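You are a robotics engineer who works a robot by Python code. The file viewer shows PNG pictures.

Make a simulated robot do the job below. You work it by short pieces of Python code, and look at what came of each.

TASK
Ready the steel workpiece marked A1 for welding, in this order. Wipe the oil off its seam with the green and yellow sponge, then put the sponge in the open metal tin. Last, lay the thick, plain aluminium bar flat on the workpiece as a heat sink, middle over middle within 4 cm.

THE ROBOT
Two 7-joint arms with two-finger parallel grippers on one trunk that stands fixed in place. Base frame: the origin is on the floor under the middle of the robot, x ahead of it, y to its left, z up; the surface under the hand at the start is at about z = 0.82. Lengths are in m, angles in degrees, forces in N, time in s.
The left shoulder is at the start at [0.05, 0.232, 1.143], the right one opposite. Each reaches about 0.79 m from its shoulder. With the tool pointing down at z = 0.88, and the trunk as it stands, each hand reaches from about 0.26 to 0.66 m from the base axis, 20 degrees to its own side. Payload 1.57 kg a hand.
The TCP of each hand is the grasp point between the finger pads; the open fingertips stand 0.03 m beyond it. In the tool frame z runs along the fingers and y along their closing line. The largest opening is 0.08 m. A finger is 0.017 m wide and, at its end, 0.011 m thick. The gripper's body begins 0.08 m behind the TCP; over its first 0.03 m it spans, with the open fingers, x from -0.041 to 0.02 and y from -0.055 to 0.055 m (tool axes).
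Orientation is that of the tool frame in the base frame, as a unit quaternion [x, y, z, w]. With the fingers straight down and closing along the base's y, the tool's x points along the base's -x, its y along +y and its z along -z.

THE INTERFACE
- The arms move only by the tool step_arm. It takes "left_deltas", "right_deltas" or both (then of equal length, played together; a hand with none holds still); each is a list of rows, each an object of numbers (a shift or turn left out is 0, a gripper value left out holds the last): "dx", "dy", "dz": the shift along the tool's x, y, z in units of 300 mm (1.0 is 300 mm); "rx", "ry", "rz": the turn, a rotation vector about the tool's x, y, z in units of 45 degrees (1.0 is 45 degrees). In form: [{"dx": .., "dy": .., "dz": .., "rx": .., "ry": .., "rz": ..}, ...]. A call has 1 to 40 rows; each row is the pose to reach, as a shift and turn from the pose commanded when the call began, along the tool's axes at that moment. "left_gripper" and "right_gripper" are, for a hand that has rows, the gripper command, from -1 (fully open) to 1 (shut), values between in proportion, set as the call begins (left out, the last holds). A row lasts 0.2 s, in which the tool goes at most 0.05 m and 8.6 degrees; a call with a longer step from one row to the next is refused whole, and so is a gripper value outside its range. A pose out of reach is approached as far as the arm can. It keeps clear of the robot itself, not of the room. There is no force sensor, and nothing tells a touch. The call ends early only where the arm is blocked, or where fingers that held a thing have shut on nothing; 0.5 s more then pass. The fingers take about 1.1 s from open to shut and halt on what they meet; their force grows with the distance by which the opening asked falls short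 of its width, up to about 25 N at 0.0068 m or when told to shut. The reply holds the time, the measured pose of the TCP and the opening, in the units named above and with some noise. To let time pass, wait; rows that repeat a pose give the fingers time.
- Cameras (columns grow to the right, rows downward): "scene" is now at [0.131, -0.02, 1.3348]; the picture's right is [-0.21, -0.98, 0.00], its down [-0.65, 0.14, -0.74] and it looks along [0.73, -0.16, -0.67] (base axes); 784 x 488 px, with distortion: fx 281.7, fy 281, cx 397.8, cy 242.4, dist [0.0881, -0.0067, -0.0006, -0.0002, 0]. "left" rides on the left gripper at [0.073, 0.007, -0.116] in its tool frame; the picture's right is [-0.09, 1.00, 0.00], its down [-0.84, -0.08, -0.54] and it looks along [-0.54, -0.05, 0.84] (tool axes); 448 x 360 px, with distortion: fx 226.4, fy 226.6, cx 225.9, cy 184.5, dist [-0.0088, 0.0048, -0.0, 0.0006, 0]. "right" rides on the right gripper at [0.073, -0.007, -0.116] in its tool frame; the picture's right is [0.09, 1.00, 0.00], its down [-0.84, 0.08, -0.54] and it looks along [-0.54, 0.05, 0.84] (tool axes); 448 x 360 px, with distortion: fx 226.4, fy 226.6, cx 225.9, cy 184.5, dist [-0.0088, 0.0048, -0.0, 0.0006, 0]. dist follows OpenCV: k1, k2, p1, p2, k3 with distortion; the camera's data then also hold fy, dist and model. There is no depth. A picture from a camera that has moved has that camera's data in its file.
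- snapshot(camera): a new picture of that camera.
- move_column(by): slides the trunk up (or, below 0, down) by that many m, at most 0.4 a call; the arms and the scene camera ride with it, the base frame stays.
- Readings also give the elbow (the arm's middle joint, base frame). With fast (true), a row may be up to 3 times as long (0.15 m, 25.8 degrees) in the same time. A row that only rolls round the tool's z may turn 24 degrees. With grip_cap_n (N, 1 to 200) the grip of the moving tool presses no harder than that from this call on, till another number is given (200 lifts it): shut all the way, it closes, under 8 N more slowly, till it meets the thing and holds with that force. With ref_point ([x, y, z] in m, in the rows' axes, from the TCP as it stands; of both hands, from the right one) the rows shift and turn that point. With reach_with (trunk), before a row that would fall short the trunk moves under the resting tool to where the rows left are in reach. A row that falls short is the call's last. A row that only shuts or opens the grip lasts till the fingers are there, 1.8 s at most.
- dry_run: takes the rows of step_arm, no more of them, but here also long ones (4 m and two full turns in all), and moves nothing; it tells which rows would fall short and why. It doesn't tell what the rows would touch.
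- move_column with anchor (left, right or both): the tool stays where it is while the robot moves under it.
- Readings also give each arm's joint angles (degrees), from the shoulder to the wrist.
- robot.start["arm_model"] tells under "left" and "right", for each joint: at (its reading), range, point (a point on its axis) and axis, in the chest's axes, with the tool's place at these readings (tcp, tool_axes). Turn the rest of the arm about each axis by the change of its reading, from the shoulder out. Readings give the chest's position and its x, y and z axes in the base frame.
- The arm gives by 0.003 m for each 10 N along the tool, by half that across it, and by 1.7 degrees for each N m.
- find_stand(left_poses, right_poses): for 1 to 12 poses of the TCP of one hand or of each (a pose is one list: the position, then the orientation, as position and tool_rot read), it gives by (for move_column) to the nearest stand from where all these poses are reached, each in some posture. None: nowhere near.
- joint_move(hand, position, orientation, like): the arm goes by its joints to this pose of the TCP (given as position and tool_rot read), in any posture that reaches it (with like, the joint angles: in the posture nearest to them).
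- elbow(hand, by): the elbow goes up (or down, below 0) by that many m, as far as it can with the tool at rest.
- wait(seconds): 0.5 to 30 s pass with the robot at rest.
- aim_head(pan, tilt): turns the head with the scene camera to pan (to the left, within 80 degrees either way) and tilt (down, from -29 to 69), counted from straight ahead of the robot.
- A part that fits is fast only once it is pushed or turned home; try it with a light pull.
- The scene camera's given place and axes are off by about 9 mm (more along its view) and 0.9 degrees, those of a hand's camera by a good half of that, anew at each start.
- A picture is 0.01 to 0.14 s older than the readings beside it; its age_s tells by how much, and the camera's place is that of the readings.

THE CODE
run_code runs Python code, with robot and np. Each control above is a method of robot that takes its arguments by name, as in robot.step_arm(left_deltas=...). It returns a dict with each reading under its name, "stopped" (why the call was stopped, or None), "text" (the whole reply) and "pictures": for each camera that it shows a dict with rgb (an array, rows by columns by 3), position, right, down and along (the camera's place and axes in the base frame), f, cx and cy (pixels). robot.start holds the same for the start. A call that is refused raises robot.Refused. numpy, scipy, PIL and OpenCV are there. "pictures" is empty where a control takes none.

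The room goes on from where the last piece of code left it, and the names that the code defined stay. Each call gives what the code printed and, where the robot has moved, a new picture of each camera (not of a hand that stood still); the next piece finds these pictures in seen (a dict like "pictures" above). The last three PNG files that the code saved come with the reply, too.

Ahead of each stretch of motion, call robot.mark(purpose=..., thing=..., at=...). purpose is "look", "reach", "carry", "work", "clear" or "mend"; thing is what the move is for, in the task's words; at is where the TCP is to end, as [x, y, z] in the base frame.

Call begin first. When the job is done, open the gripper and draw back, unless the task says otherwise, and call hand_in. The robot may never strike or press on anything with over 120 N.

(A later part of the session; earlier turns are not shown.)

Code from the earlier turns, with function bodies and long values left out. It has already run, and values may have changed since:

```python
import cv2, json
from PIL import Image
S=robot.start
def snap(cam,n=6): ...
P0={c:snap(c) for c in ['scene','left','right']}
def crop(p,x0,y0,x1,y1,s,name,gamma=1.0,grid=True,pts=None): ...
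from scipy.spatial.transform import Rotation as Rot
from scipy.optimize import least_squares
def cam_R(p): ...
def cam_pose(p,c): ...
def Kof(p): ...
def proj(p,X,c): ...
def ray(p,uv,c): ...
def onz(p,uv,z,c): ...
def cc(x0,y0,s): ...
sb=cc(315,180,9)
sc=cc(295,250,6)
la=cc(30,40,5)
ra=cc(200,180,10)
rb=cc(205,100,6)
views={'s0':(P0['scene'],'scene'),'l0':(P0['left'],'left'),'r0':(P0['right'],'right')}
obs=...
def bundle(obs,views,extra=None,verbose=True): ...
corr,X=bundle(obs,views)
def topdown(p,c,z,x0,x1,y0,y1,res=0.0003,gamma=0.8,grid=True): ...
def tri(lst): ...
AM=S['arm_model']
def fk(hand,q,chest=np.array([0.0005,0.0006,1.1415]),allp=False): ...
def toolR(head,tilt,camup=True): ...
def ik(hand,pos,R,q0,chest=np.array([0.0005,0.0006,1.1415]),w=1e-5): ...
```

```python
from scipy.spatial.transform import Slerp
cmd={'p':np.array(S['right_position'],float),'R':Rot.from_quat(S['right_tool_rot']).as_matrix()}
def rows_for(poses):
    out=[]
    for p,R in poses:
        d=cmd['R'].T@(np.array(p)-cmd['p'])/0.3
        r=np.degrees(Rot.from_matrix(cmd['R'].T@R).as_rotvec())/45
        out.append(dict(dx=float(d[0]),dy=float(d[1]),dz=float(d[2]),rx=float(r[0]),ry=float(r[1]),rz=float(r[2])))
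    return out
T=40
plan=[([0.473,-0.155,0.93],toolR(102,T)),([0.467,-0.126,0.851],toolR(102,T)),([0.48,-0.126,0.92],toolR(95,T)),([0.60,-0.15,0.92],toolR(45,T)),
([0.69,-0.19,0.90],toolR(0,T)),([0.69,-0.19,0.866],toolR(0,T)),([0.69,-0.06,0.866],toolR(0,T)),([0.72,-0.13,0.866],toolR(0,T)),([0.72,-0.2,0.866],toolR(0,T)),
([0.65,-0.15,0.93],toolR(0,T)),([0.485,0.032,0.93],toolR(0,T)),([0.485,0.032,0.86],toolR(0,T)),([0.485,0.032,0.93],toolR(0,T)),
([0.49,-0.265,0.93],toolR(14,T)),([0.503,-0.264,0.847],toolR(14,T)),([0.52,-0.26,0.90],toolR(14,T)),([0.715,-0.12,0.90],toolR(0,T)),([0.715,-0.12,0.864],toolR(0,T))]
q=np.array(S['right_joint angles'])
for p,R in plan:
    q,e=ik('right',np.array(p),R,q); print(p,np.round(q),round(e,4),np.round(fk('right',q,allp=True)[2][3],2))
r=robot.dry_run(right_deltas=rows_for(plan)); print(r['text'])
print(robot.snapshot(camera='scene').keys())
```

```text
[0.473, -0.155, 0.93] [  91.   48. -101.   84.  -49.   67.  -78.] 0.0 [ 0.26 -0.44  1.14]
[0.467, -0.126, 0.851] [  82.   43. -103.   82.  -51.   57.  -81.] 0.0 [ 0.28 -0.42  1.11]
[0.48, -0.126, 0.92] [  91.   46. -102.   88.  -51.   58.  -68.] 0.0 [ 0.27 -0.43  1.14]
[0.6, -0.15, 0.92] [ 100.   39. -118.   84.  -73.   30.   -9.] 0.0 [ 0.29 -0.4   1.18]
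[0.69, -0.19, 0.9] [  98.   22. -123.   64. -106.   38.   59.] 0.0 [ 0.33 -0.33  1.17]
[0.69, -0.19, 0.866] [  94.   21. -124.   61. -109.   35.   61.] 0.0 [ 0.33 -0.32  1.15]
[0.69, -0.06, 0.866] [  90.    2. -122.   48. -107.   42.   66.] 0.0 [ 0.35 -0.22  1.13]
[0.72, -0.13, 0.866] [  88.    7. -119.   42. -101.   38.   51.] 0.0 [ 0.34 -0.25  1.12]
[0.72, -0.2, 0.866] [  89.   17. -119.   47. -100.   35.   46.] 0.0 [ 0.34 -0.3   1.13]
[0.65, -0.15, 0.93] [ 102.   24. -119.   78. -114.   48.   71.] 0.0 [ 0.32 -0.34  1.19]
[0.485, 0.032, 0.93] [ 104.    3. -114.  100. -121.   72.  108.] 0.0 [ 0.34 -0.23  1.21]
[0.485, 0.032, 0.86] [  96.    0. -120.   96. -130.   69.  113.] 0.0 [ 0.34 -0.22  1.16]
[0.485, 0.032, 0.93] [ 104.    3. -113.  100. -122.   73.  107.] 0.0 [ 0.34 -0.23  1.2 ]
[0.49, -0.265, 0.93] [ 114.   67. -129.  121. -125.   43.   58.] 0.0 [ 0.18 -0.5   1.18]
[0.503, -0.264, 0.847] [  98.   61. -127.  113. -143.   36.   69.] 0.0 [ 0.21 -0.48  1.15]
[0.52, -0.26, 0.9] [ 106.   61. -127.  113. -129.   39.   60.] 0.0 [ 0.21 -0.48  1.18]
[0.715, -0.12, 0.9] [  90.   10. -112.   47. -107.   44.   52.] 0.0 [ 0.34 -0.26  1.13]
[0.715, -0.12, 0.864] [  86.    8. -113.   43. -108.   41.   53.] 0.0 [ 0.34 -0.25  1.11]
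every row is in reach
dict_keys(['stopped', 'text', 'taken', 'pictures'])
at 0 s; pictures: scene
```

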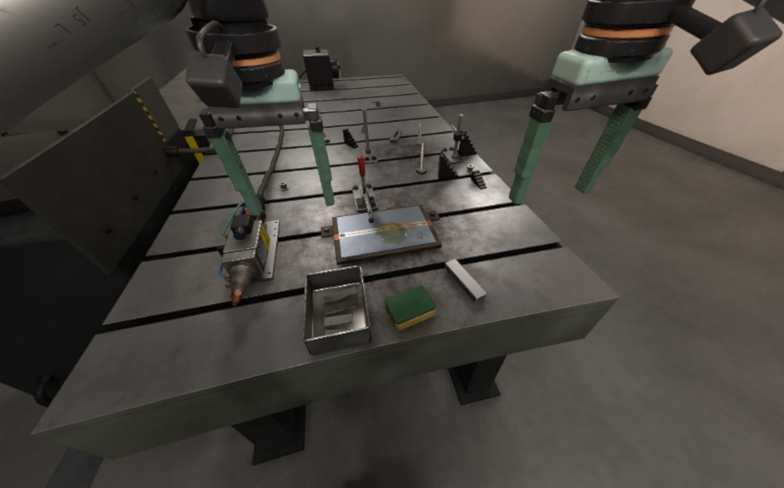

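```python
from scipy.interpolate import PchipInterpolator
def path(wps,v=0.035,w=7.0,ease=True,nmin=2):
    ps=[cmd['p']]+[np.array(p,float) for p,R in wps]; Rs=[cmd['R']]+[R for p,R in wps]
    seg=[max(np.linalg.norm(ps[i+1]-ps[i])/v,np.degrees(Rot.from_matrix(Rs[i].T@Rs[i+1]).magnitude())/w,1e-3) for i in range(len(wps))]
    s=np.concatenate([[0],np.cumsum(seg)])
    fp=PchipInterpolator(s,np.array(ps)); fr=Slerp(s,Rot.from_matrix(np.array(Rs)))
    u=np.linspace(0,s[-1],600); pp=fp(u); rr=fr(u)
    c=np.maximum(np.linalg.norm(np.diff(pp,axis=0),axis=1)/v,np.degrees((rr[:-1].inv()*rr[1:]).magnitude())/w)+1e-9
    c=np.concatenate([[0],np.cumsum(c)])
    n=nmin
    while True:
        wt=np.ones(n)
        if ease and n>=3:
            k=np.arange(n); wt=np.minimum(1,np.minimum((k+1)/2.0,(n-k)/2.6))
        if wt.sum()>=c[-1]: break
        n+=1
    ui=np.clip(np.interp(np.cumsum(wt)/wt.sum()*c[-1],c,u),0,s[-1])
    return [(fp(a),fr(a).as_matrix()) for a in ui]
def play(poses,**kw):
    r=robot.step_arm(right_deltas=rows_for(poses),**kw)
    pm=np.array(r['right_position']);Rm=Rot.from_quat(r['right_tool_rot']).as_matrix()
    if r['stopped']:
        print('STOPPED',r['text']); cmd['p'],cmd['R']=pm,Rm
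    else:
        cmd['p'],cmd['R']=np.array(poses[-1][0],float),poses[-1][1]
    print(len(poses),'rows; t',r['clock'],'pos',pm,'err mm',np.round((pm-poses[-1][0])*1000,1),'rot err',np.round(np.degrees(Rot.from_matrix(Rm@poses[-1][1].T).as_rotvec()),2),'w',r['right_width'],'q',r['right_joint angles'],'chest',r['chest position'])
    return r
robot.mark(purpose='reach',thing='green and yellow sponge',at=[0.467,-0.126,0.851])
r=play(path([([0.473,-0.157,0.915],toolR(102,T))],v=0.04,w=7.5))
print(r['text'])
P1={c:snap(c) for c in ['scene','right']}
crop(P1['right'],0,0,448,360,3,'a.png',0.8)
```

```text
13 rows; t 3.0 pos [ 0.4742 -0.157   0.9159] err mm [ 1.2 -0.   0.9] rot err [-0.02  0.11 -0.21] w 0.08 q [92.8, 46.7, -107.2, 83.1, -45.1, 63.7, -81.3] chest [0.0004, 0.0006, 1.1418]
clock: 3.0
left_position: [0.4582, 0.0492, 1.1589]
left_tool_rot: [0.0, 1.0, 0.0, 0.0]
left_width: 0.0803
left_joint angles: [110.6, 11.4, -76.0, 68.8, -76.4, 113.5, -117.2]
left_elbow: [0.3228, 0.2718, 1.2513]
right_position: [0.4742, -0.157, 0.9159]
right_tool_rot: [0.593, 0.729, 0.215, -0.266]
right_width: 0.08
right_joint angles: [92.8, 46.7, -107.2, 83.1, -45.1, 63.7, -81.3]
right_elbow: [0.2669, -0.4333, 1.1505]
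right joints allow a turn about the tool's z of: [270.0, -100.0]
trunk travel left (down, up): [-0.311, 0.131]
chest position: [0.0004, 0.0006, 1.1418]
chest axes: [[1.0, 0.0, 0.0001], [0.0, 1.0, 0.0], [-0.0001, 0.0, 1.0]]
head pan, tilt: [-12.4, 42.0]
at 3 s; pictures: scene, right, a.png
```

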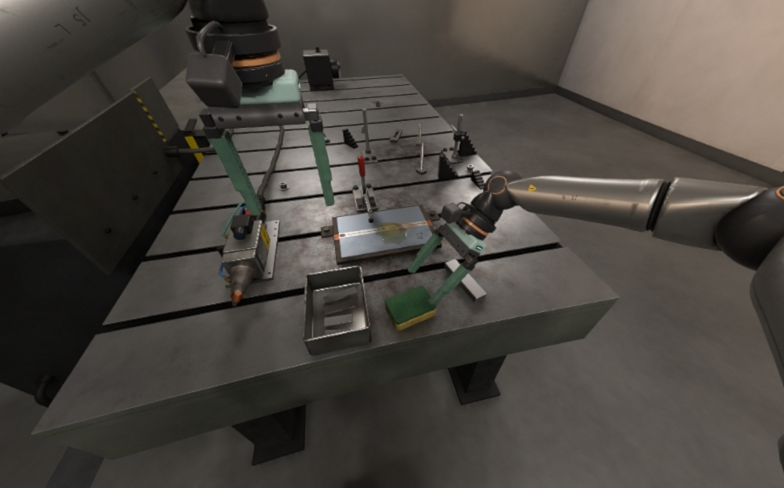

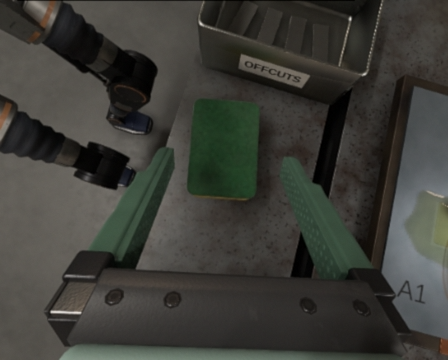

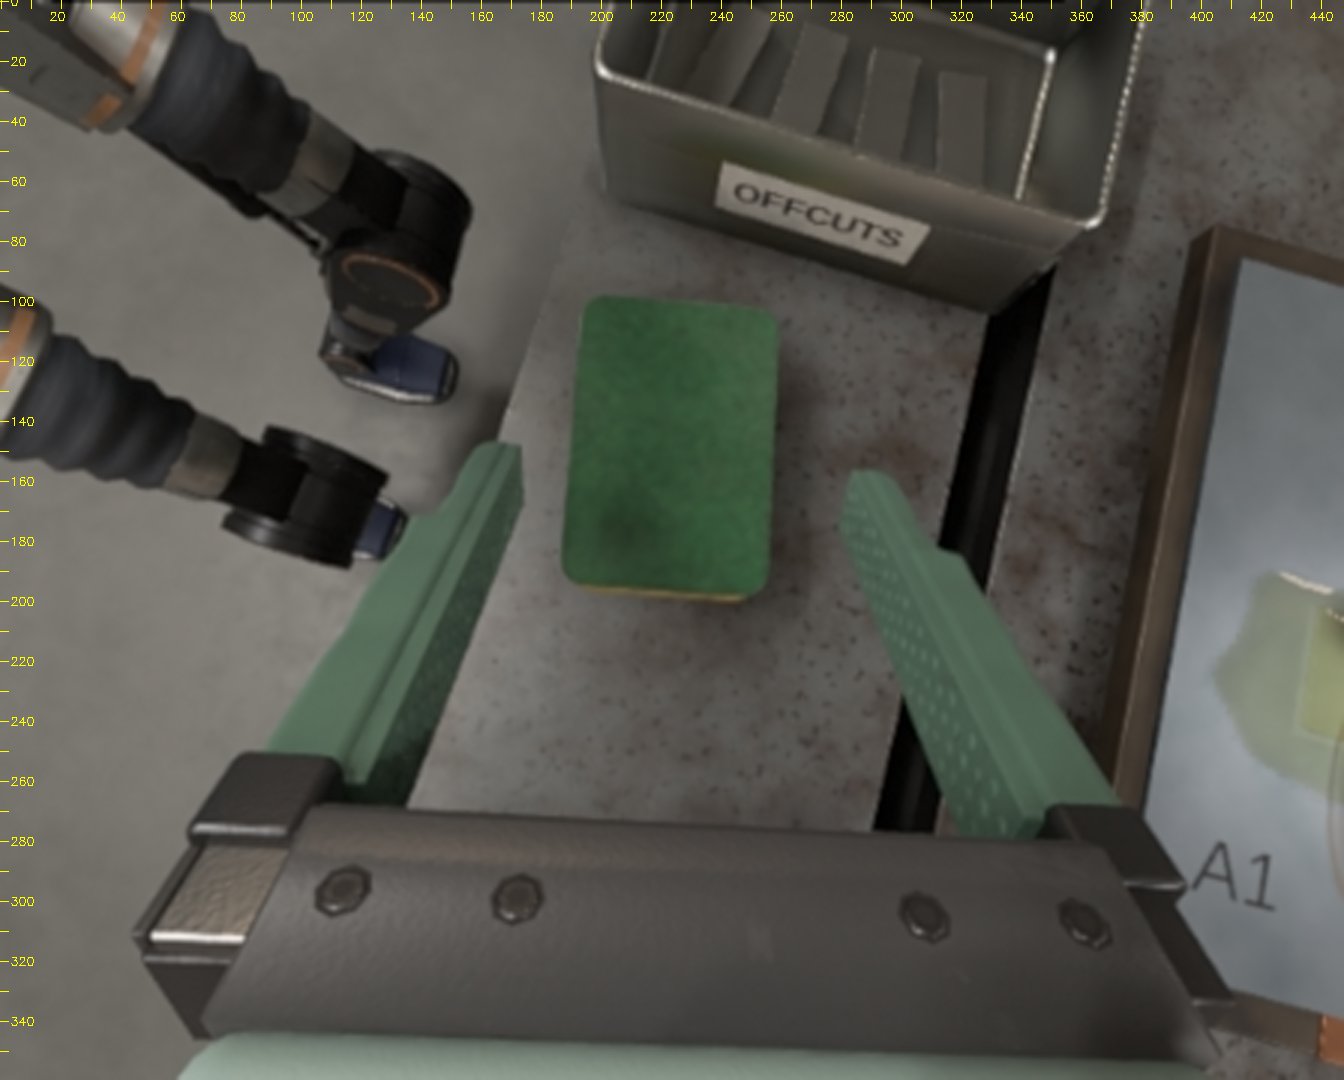

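```python
P1['left']=snap('left')
crop(P1['right'],150,85,310,215,8,'a.png',0.8)
crop(P1['scene'],375,220,495,340,9,'b.png',0.8)
crop(P1['left'],20,40,200,180,7,'c.png',0.8)
```

```text
at 3 s; pictures: a.png, b.png, c.png
```

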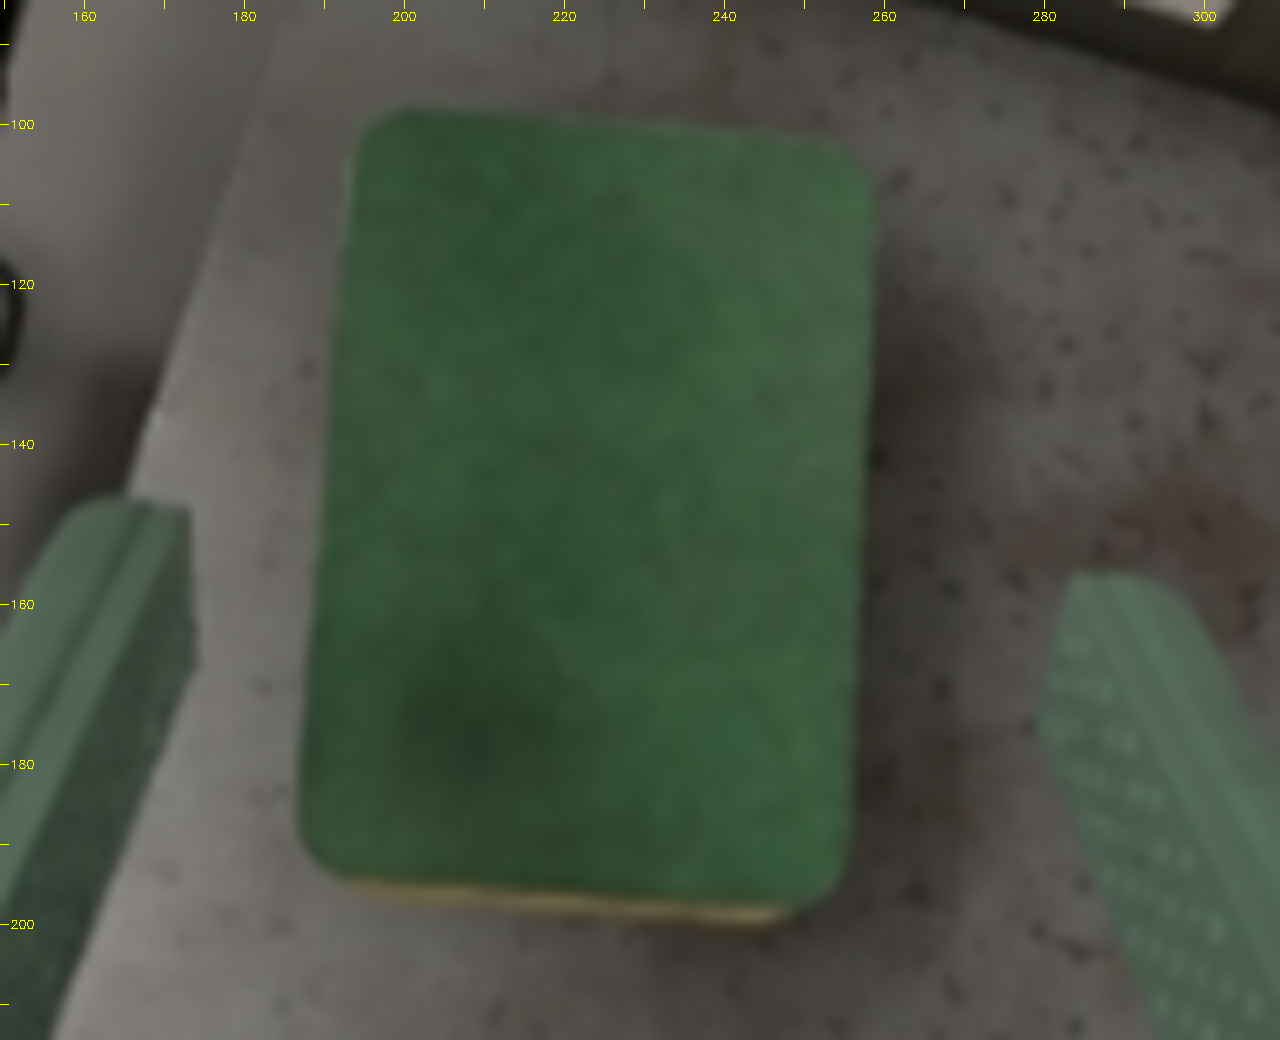

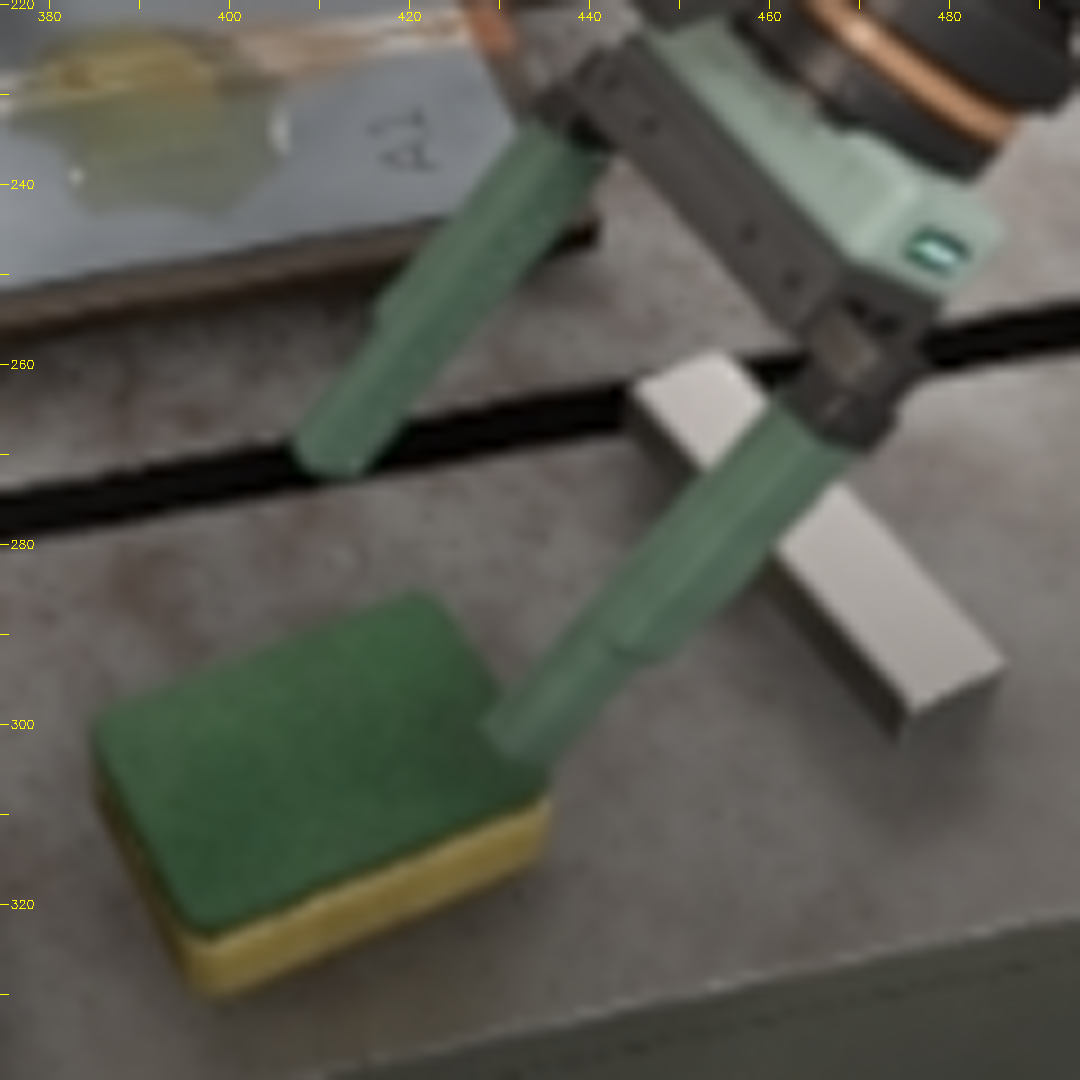

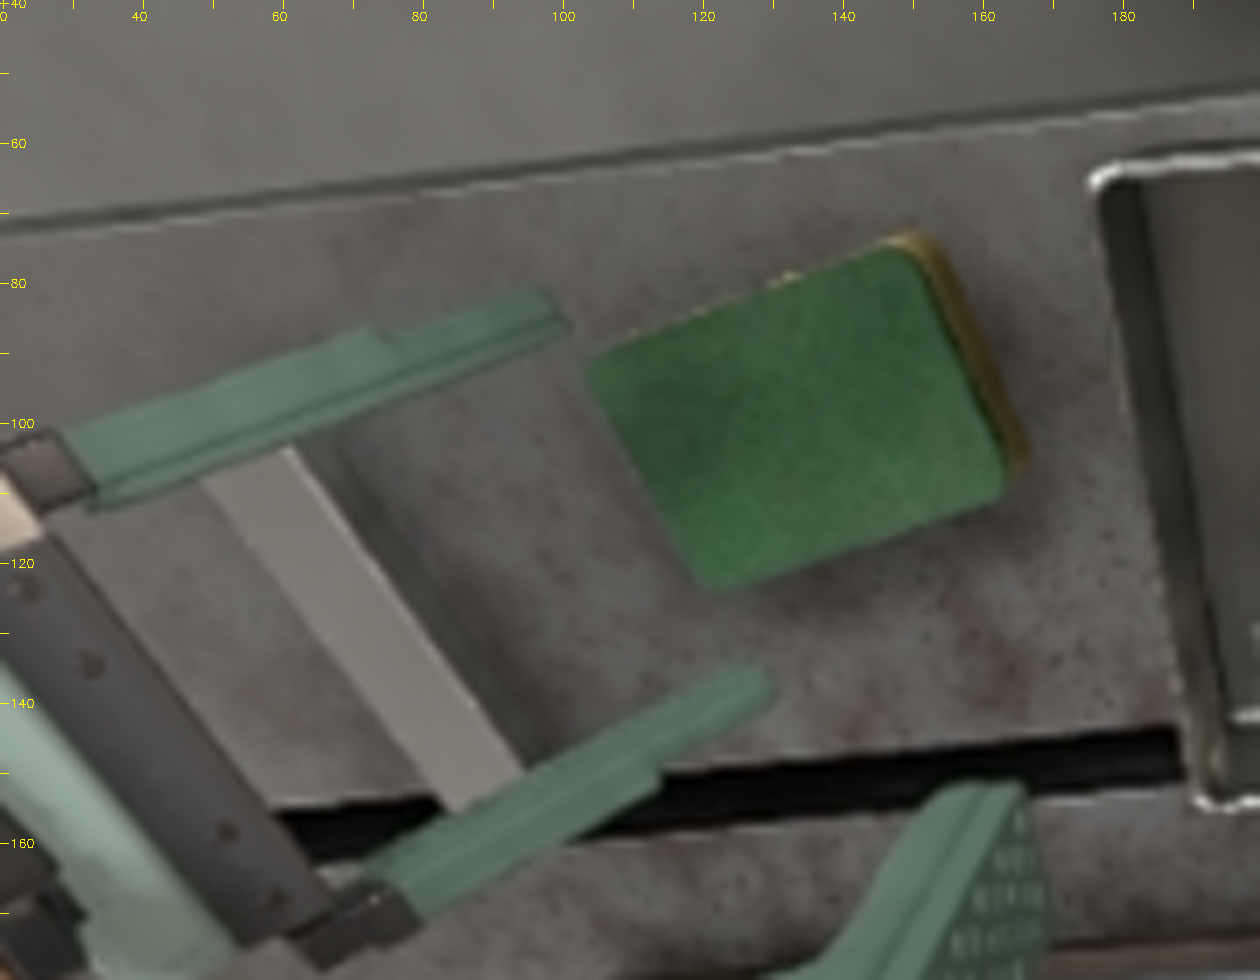

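```python
views.update({'r1':(P1['right'],'right'),'s1':(P1['scene'],'scene'),'l1':(P1['left'],'left')})
r8=cc(150,85,8); r3=cc(0,0,3); s9=cc(375,220,9); l7=cc(20,40,7)
obs['sNL']['r1']=r8(357,102);obs['sFL']['r1']=r8(881,139);obs['sFR']['r1']=r8(849,909);obs['sNR']['r1']=r8(291,876)
obs['nNR']['r1']=r3(599,70);obs['nFR']['r1']=r3(1099,226);obs['pNL']['r1']=r3(1241,259)
obs['g1']={'s1':s9(791,278),'r1':r3(342,890),'l1':l7(22,587)}
obs['g2']={'s1':s9(750,232),'r1':r3(518,898),'l1':l7(92,663)}
obs['g3']={'s1':s9(650,123),'r1':r3(925,916),'l1':l7(228,832)}
obs['lab1']={'r1':r3(724,162),'r0':rb(846,213)}
obs['lab2']={'r1':r3(930,226),'r0':rb(771,402)}
obs['lab3']={'r1':r3(909,264),'r0':rb(745,381)}
obs['lab4']={'r1':r3(716,205),'r0':rb(820,191)}
def summary(X):
    for k in 'pbsn':
        a,b,c,d=[X[k+q] for q in ['FL','FR','NR','NL']]
        ey=(a-b+d-c)/2; ex=(a-d+b-c)/2
        print(k,'ctr',np.round((a+b+c+d)/4,4),'lenx %.4f yawx %.1f leny %.4f yawy %.1f'%(np.linalg.norm(ex),np.degrees(np.arctan2(ex[1],ex[0])),np.linalg.norm(ey),np.degrees(np.arctan2(ey[1],ey[0]))-90))
corr,X=bundle(obs,views); summary(X)
pm=np.array(r['right_position']);Rm=Rot.from_quat(r['right_tool_rot']).as_matrix()
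tips=np.array([pm+Rm@np.array([a,b,0.03]) for a in(-0.0085,0.0085) for b in (-0.04,0.04)])
sp=np.array([X['s'+q] for q in ['FL','FR','NR','NL']]); bp=np.array([X['b'+q] for q in ['FL','FR','NR','NL']])
pts=np.vstack([tips,sp,sp-[0,0,0.03],bp,bp-[0,0,0.015],bp-[0,0,0.02]])
crop(P1['right'],150,85,310,215,8,'a.png',0.8,pts=proj(P1['right'],pts,corr['right']))
crop(P1['scene'],375,220,495,340,9,'b.png',0.8,pts=proj(P1['scene'],pts,corr['scene']))
crop(P1['left'],20,40,200,180,7,'c.png',0.8,pts=proj(P1['left'],pts,corr['left']))
```

```text
rms 0.6525083666932473
scene [-3.1 -4.8 -3.9] [-0.92 -0.    0.49]
left [-0.2  1.4  4. ] [ 0.35  0.24 -0.27]
right [ 0.6  1.  -0.9] [-0.06 -0.06  0.  ]
pFL [0.8157 0.0162 0.8317] [2.6 2.1 2.8] [0.1, 0.1]
pFR [ 0.8188 -0.2335  0.8317] [2.6 1.8 2.8] [0.3, 0.3]
pNR [ 0.649  -0.2341  0.8317] [1.7 1.5 2.8] [0.1, 0.1, 0.2]
pNL [0.6457 0.0153 0.8315] [1.6 1.8 2.7] [0.5, 0.0, 0.2]
tL [0.7306 0.0062 0.8317] [2.2 1.9 2.8] [0.3, 0.2]
tM [ 0.7334 -0.1087  0.8318] [2.  1.7 2.8] [0.3, 0.3, 0.2]
tR [ 0.7339 -0.2243  0.8316] [2.2 1.6 2.8] [0.3, 0.3]
foot [ 0.7737 -0.0791  0.8357] [2.7 1.8 3.3] [0.2, 0.1, 0.1]
boltL [0.7627 0.0477 0.8339] [5.8 2.1 6.1] [0.0, 0.0]
boltR [ 0.7774 -0.2658  0.8216] [4.5 1.8 4.6] [0.6, 0.6]
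bFL [ 0.5703 -0.2306  0.8327] [1.4 1.4 2.8] [0.4, 0.2, 0.6]
bFR [ 0.5788 -0.2592  0.8324] [1.4 1.4 2.8] [0.4, 0.1, 0.2]
bNR [ 0.4622 -0.2875  0.8325] [1.2 1.4 2.8] [0.1, 0.5, 0.5]
bNL [ 0.4548 -0.2597  0.8324] [1.2 1.3 2.7] [0.6, 0.1, 0.5]
sFL [ 0.4863 -0.0632  0.8462] [1.  1.5 2.6] [0.4, 0.5, 0.5, 0.7]
sFR [ 0.5069 -0.1544  0.8458] [1.1 1.3 2.6] [0.2, 0.3, 0.3, 0.3]
sNR [ 0.4444 -0.1678  0.8454] [1.  1.3 2.6] [0.5, 0.7, 0.1, 0.6]
sNL [ 0.4242 -0.0766  0.8452] [1.  1.4 2.5] [0.8, 0.4, 0.5, 0.0]
nFL [0.5693 0.0895 0.8735] [1.4 1.9 2.5] [0.8, 0.5, 0.5]
nFR [ 0.5688 -0.0248  0.8737] [1.2 1.6 2.5] [0.4, 0.1, 0.3, 0.1]
nNR [ 0.4144 -0.0231  0.8732] [1.  1.5 2.5] [0.4, 0.6, 0.3, 0.7]
nNL [0.4145 0.091  0.8731] [1.2 1.9 2.5] [0.2, 0.4, 0.3]
g1 [ 0.454  -0.2047  0.9908] [1.1 1.4 2.5] [0.3, 0.1, 0.6]
g2 [ 0.4686 -0.2019  0.9898] [1.1 1.4 2.5] [0.3, 0.1, 0.4]
g3 [ 0.5044 -0.1943  0.9893] [1.2 1.3 2.6] [0.6, 0.1, 0.3]
lab1 [ 0.4559 -0.0242  0.8529] [1.  2.1 3.1] [0.1, 0.2]
lab2 [ 0.5242 -0.0289  0.8586] [1.5 2.9 4.1] [0.1, 0.4]
lab3 [ 0.525  -0.0317  0.8416] [1.6 3.  4.6] [0.1, 0.3]
lab4 [ 0.4557 -0.0239  0.8307] [1.  2.2 3.4] [0.0, 0.1]
p ctr [ 0.7323 -0.109   0.8317] lenx 0.1699 yawx 0.3 leny 0.2496 yawy 0.7
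b ctr [ 0.5165 -0.2592  0.8325] lenx 0.1195 yawx 13.9 leny 0.0293 yawy 15.7
s ctr [ 0.4655 -0.1155  0.8457] lenx 0.0637 yawx 12.1 leny 0.0934 yawy 12.6
n ctr [0.4918 0.0332 0.8733] lenx 0.1546 yawx -0.6 leny 0.1142 yawy -0.2
at 3 s; pictures: a.png, b.png, c.png
```

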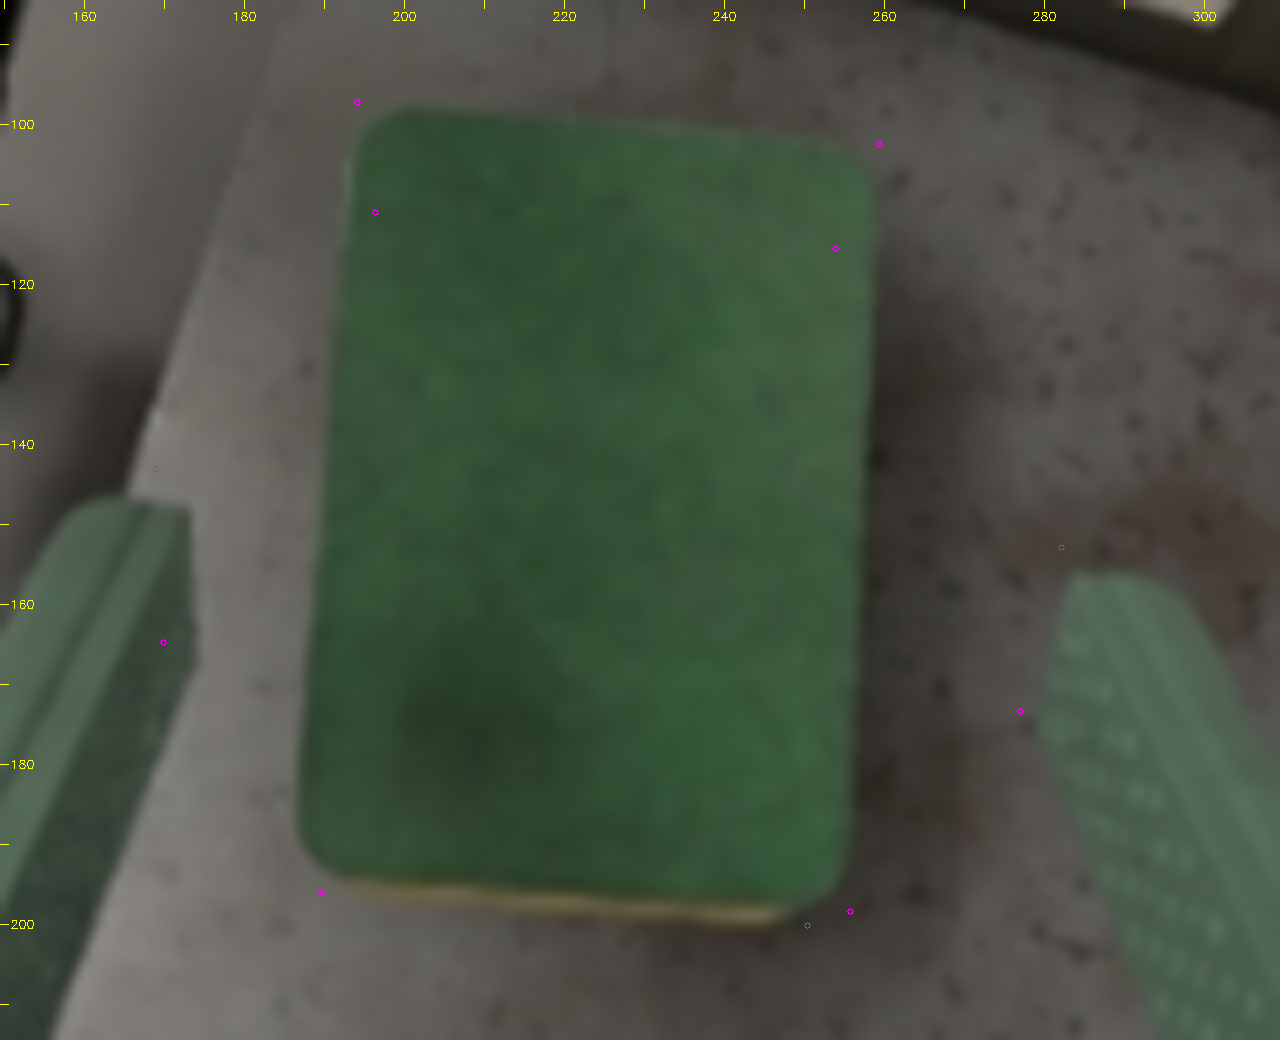

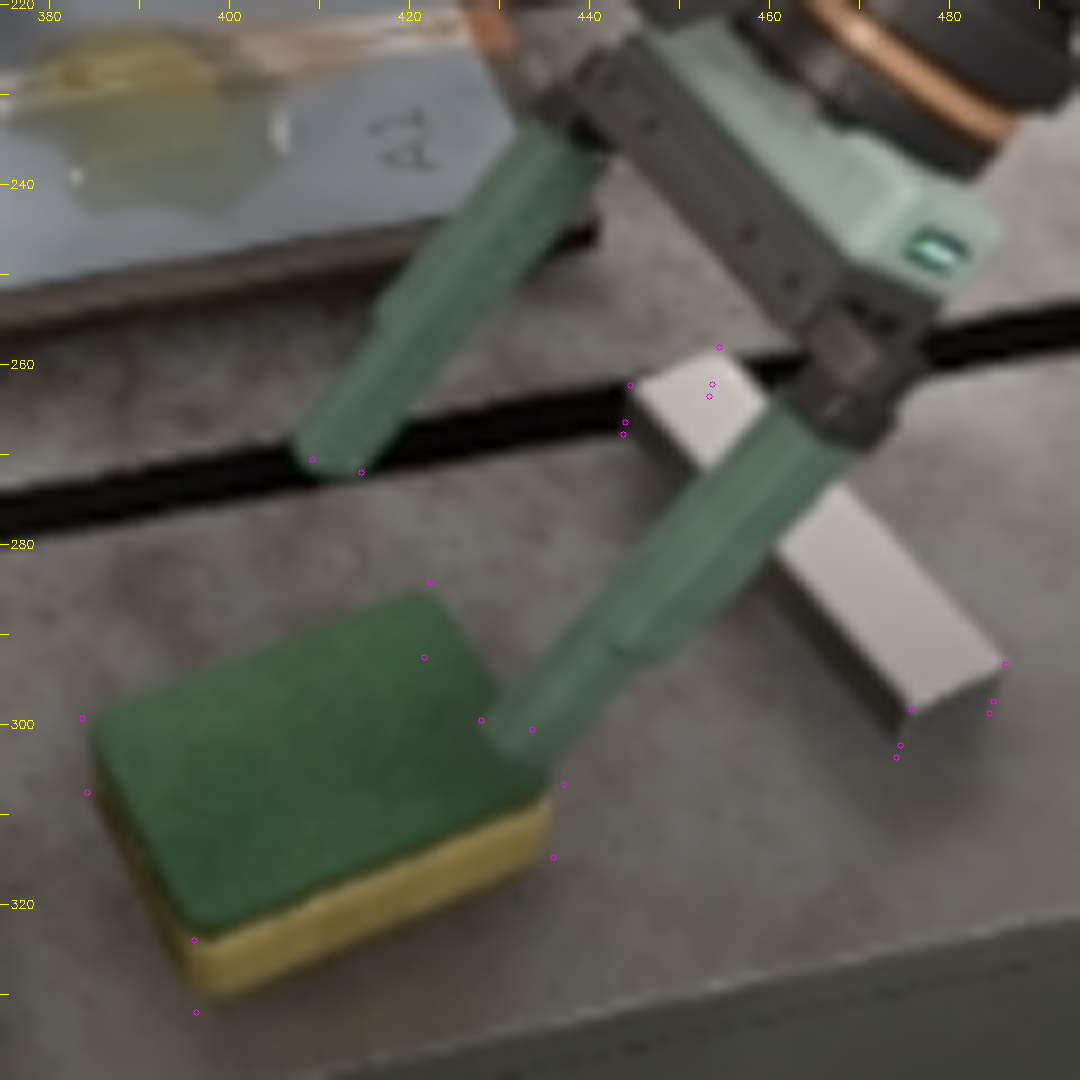

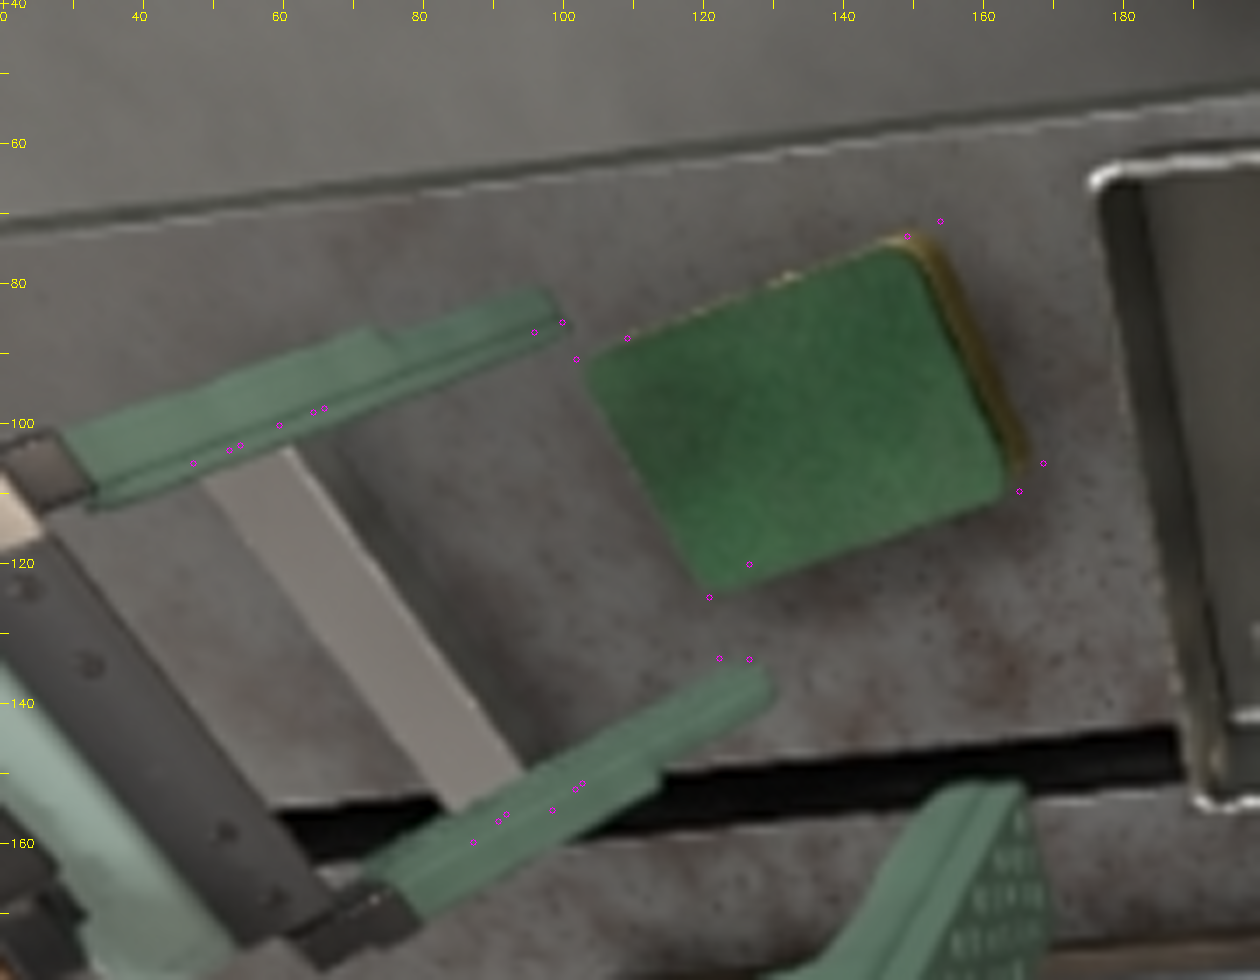

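```python
tipuv=np.array([r8(198,665),r8(1036,725),r8(188,507),r8(1072,575)])
tips1=tips.copy()
def extra(X,C):
    e=proj(P1['right'],tips1,C['right'])-tipuv
    return list(e.mean(0)/np.array([0.5,1.0]))+list((e-e.mean(0)).ravel()/1.5)
corr,X=bundle(obs,views,extra,verbose=False); summary(X)
for c in corr: print(c,np.round(corr[c][:3]*1000,1),np.round(np.degrees(corr[c][3:]),2))
print(X['foot'])
def sweep(va,vb,box,zs,sig=1.5):
    out=[]
    for z in zs:
        ims=[]
        for v in (va,vb):
            g=topdown(views[v][0],corr[views[v][1]],z,*box,res=0.001,gamma=1,grid=False).astype(np.float32).mean(2)
            g=cv2.GaussianBlur(g,None,sig)-cv2.GaussianBlur(g,None,6); ims.append(g.ravel())
        out.append(np.corrcoef(*ims)[0,1])
    i=np.argmax(out); return round(zs[i],4),round(out[i],2)
zs=np.arange(0.80,0.835,0.0005)
for box in [(0.515,0.555,-0.13,-0.05),(0.59,0.625,-0.09,-0.04)]:
    for a,b in [('r1','l0'),('r1','s0'),('s0','l0')]:
        print(box,a,b,sweep(a,b,box,zs))
```

```text
p ctr [ 0.7306 -0.1101  0.8357] lenx 0.1700 yawx 0.1 leny 0.2495 yawy 0.5
b ctr [ 0.5145 -0.26    0.8359] lenx 0.1196 yawx 13.8 leny 0.0293 yawy 15.5
s ctr [ 0.4636 -0.1159  0.8493] lenx 0.0637 yawx 12.0 leny 0.0935 yawy 12.4
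n ctr [0.4902 0.0327 0.8772] lenx 0.1547 yawx -0.7 leny 0.1143 yawy -0.3
scene [-2.8 -5.6 -7.9] [-0.83  0.07  0.61]
left [-0.9  1.3 -0.4] [ 0.22  0.21 -0.14]
right [-1.9 -0.  -4.8] [-0.18  0.14  0.18]
[ 0.77176099 -0.08015424  0.84019639]
(0.515, 0.555, -0.13, -0.05) r1 l0 (np.float64(0.82), np.float64(0.77))
(0.515, 0.555, -0.13, -0.05) r1 s0 (np.float64(0.8195), np.float64(0.76))
(0.515, 0.555, -0.13, -0.05) s0 l0 (np.float64(0.8205), np.float64(0.92))
(0.59, 0.625, -0.09, -0.04) r1 l0 (np.float64(0.8205), np.float64(0.92))
(0.59, 0.625, -0.09, -0.04) r1 s0 (np.float64(0.8195), np.float64(0.86))
(0.59, 0.625, -0.09, -0.04) s0 l0 (np.float64(0.8215), np.float64(0.9))
at 3 s; pictures: none, as the robot has not moved
```

```python
G=[0.4657,-0.1267,0.8548]
robot.mark(purpose='reach',thing='green and yellow sponge',at=G)
r=play(path([(G,toolR(102.3,T))],v=0.022))
r=play([(cmd['p'],cmd['R'])],right_gripper=1)
P2={c:snap(c) for c in ['scene','right','left']}
crop(P2['right'],120,60,340,280,5,'a.png',0.8)
crop(P2['scene'],365,230,485,350,9,'b.png',0.8)
```

```text
5 rows; t 4.4 pos [ 0.4651 -0.126   0.8547] err mm [-0.6  0.7 -0.1] rot err [0.01 0.07 0.08] w 0.08 q [85.2, 42.3, -107.7, 82.2, -47.6, 56.1, -82.6] chest [0.0006, 0.0006, 1.1417]
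1 rows; t 6.8 pos [ 0.4644 -0.1271  0.8547] err mm [-1.3 -0.4 -0.1] rot err [ 0.03 -0.13  0.18] w 0.0208 q [85.3, 42.4, -107.5, 82.3, -47.8, 56.1, -82.5] chest [0.0002, 0.0008, 1.1418]
at 7 s; pictures: scene, right, a.png, b.png
```

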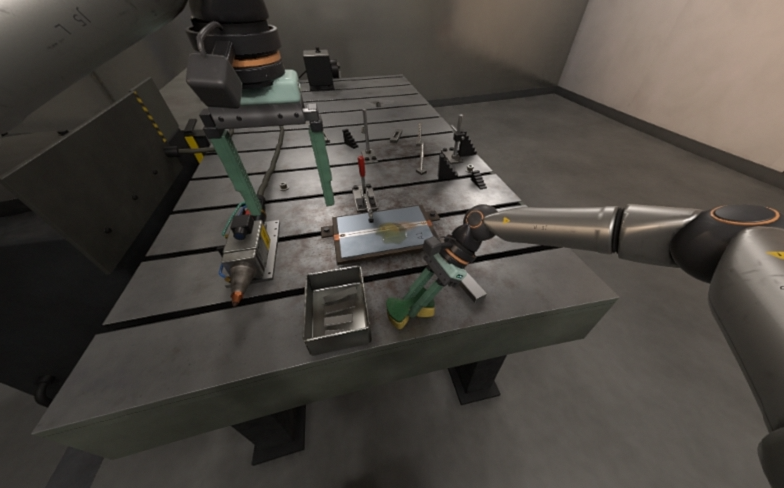

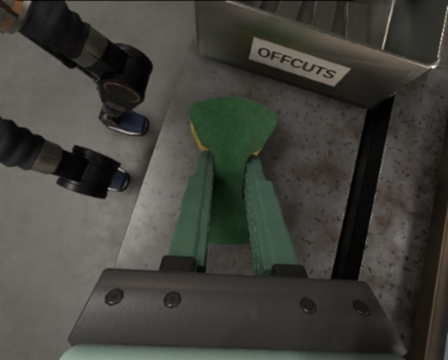

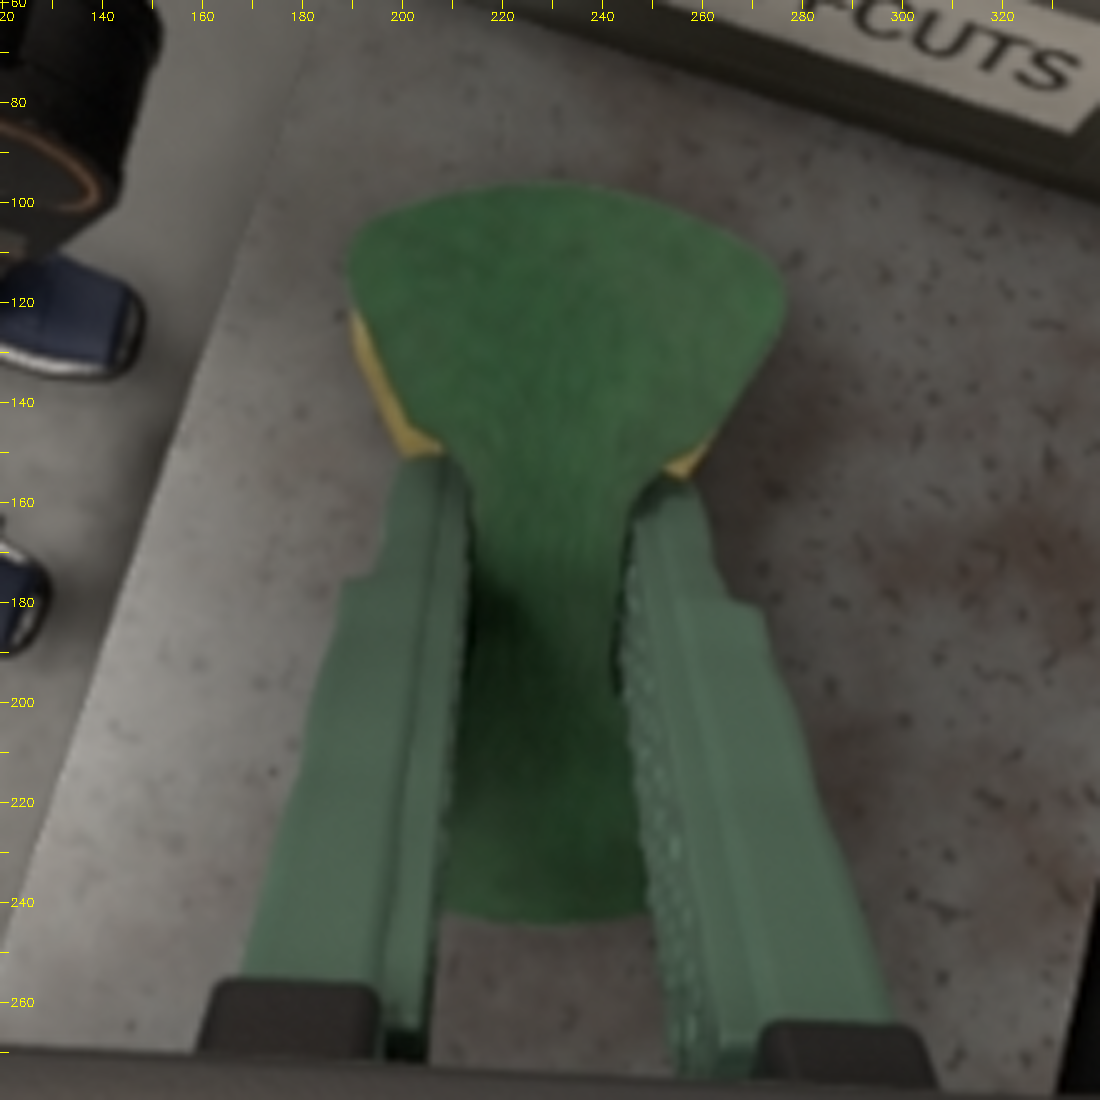

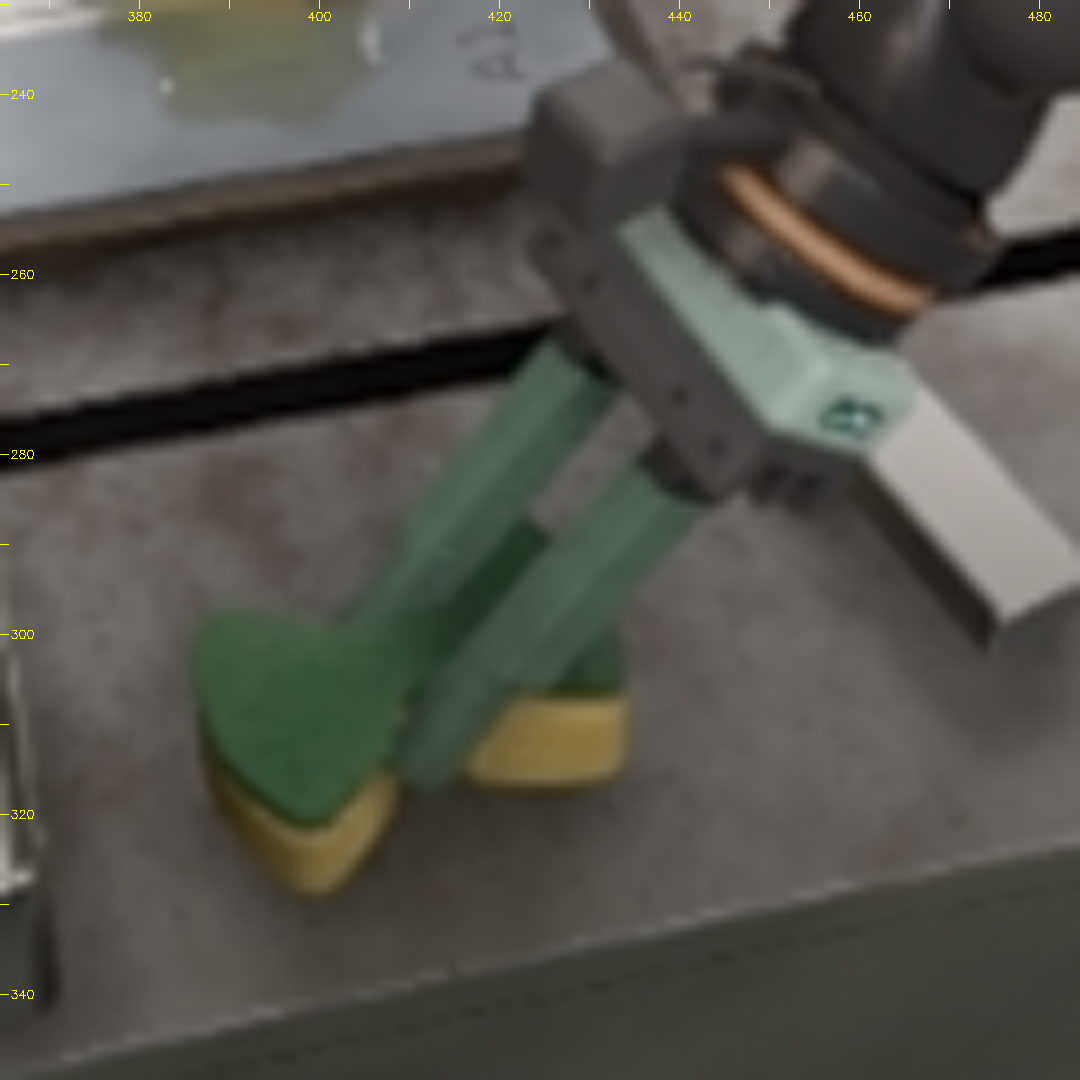

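```python
robot.mark(purpose='reach',thing='green and yellow sponge',at=G)
r=play([(cmd['p'],cmd['R'])],right_gripper=-0.125)
P2={c:snap(c) for c in ['scene','right','left']}
crop(P2['right'],120,60,340,280,5,'a.png',0.8)
crop(P2['scene'],365,230,485,350,9,'b.png',0.8)
```

```text
1 rows; t 7.3 pos [ 0.4644 -0.1271  0.8539] err mm [-1.3 -0.4 -0.9] rot err [-0.05 -0.07  0.21] w 0.0469 q [85.1, 42.5, -107.4, 82.3, -47.8, 56.0, -82.8] chest [0.0004, 0.0006, 1.1417]
at 7 s; pictures: scene, right, a.png, b.png
```

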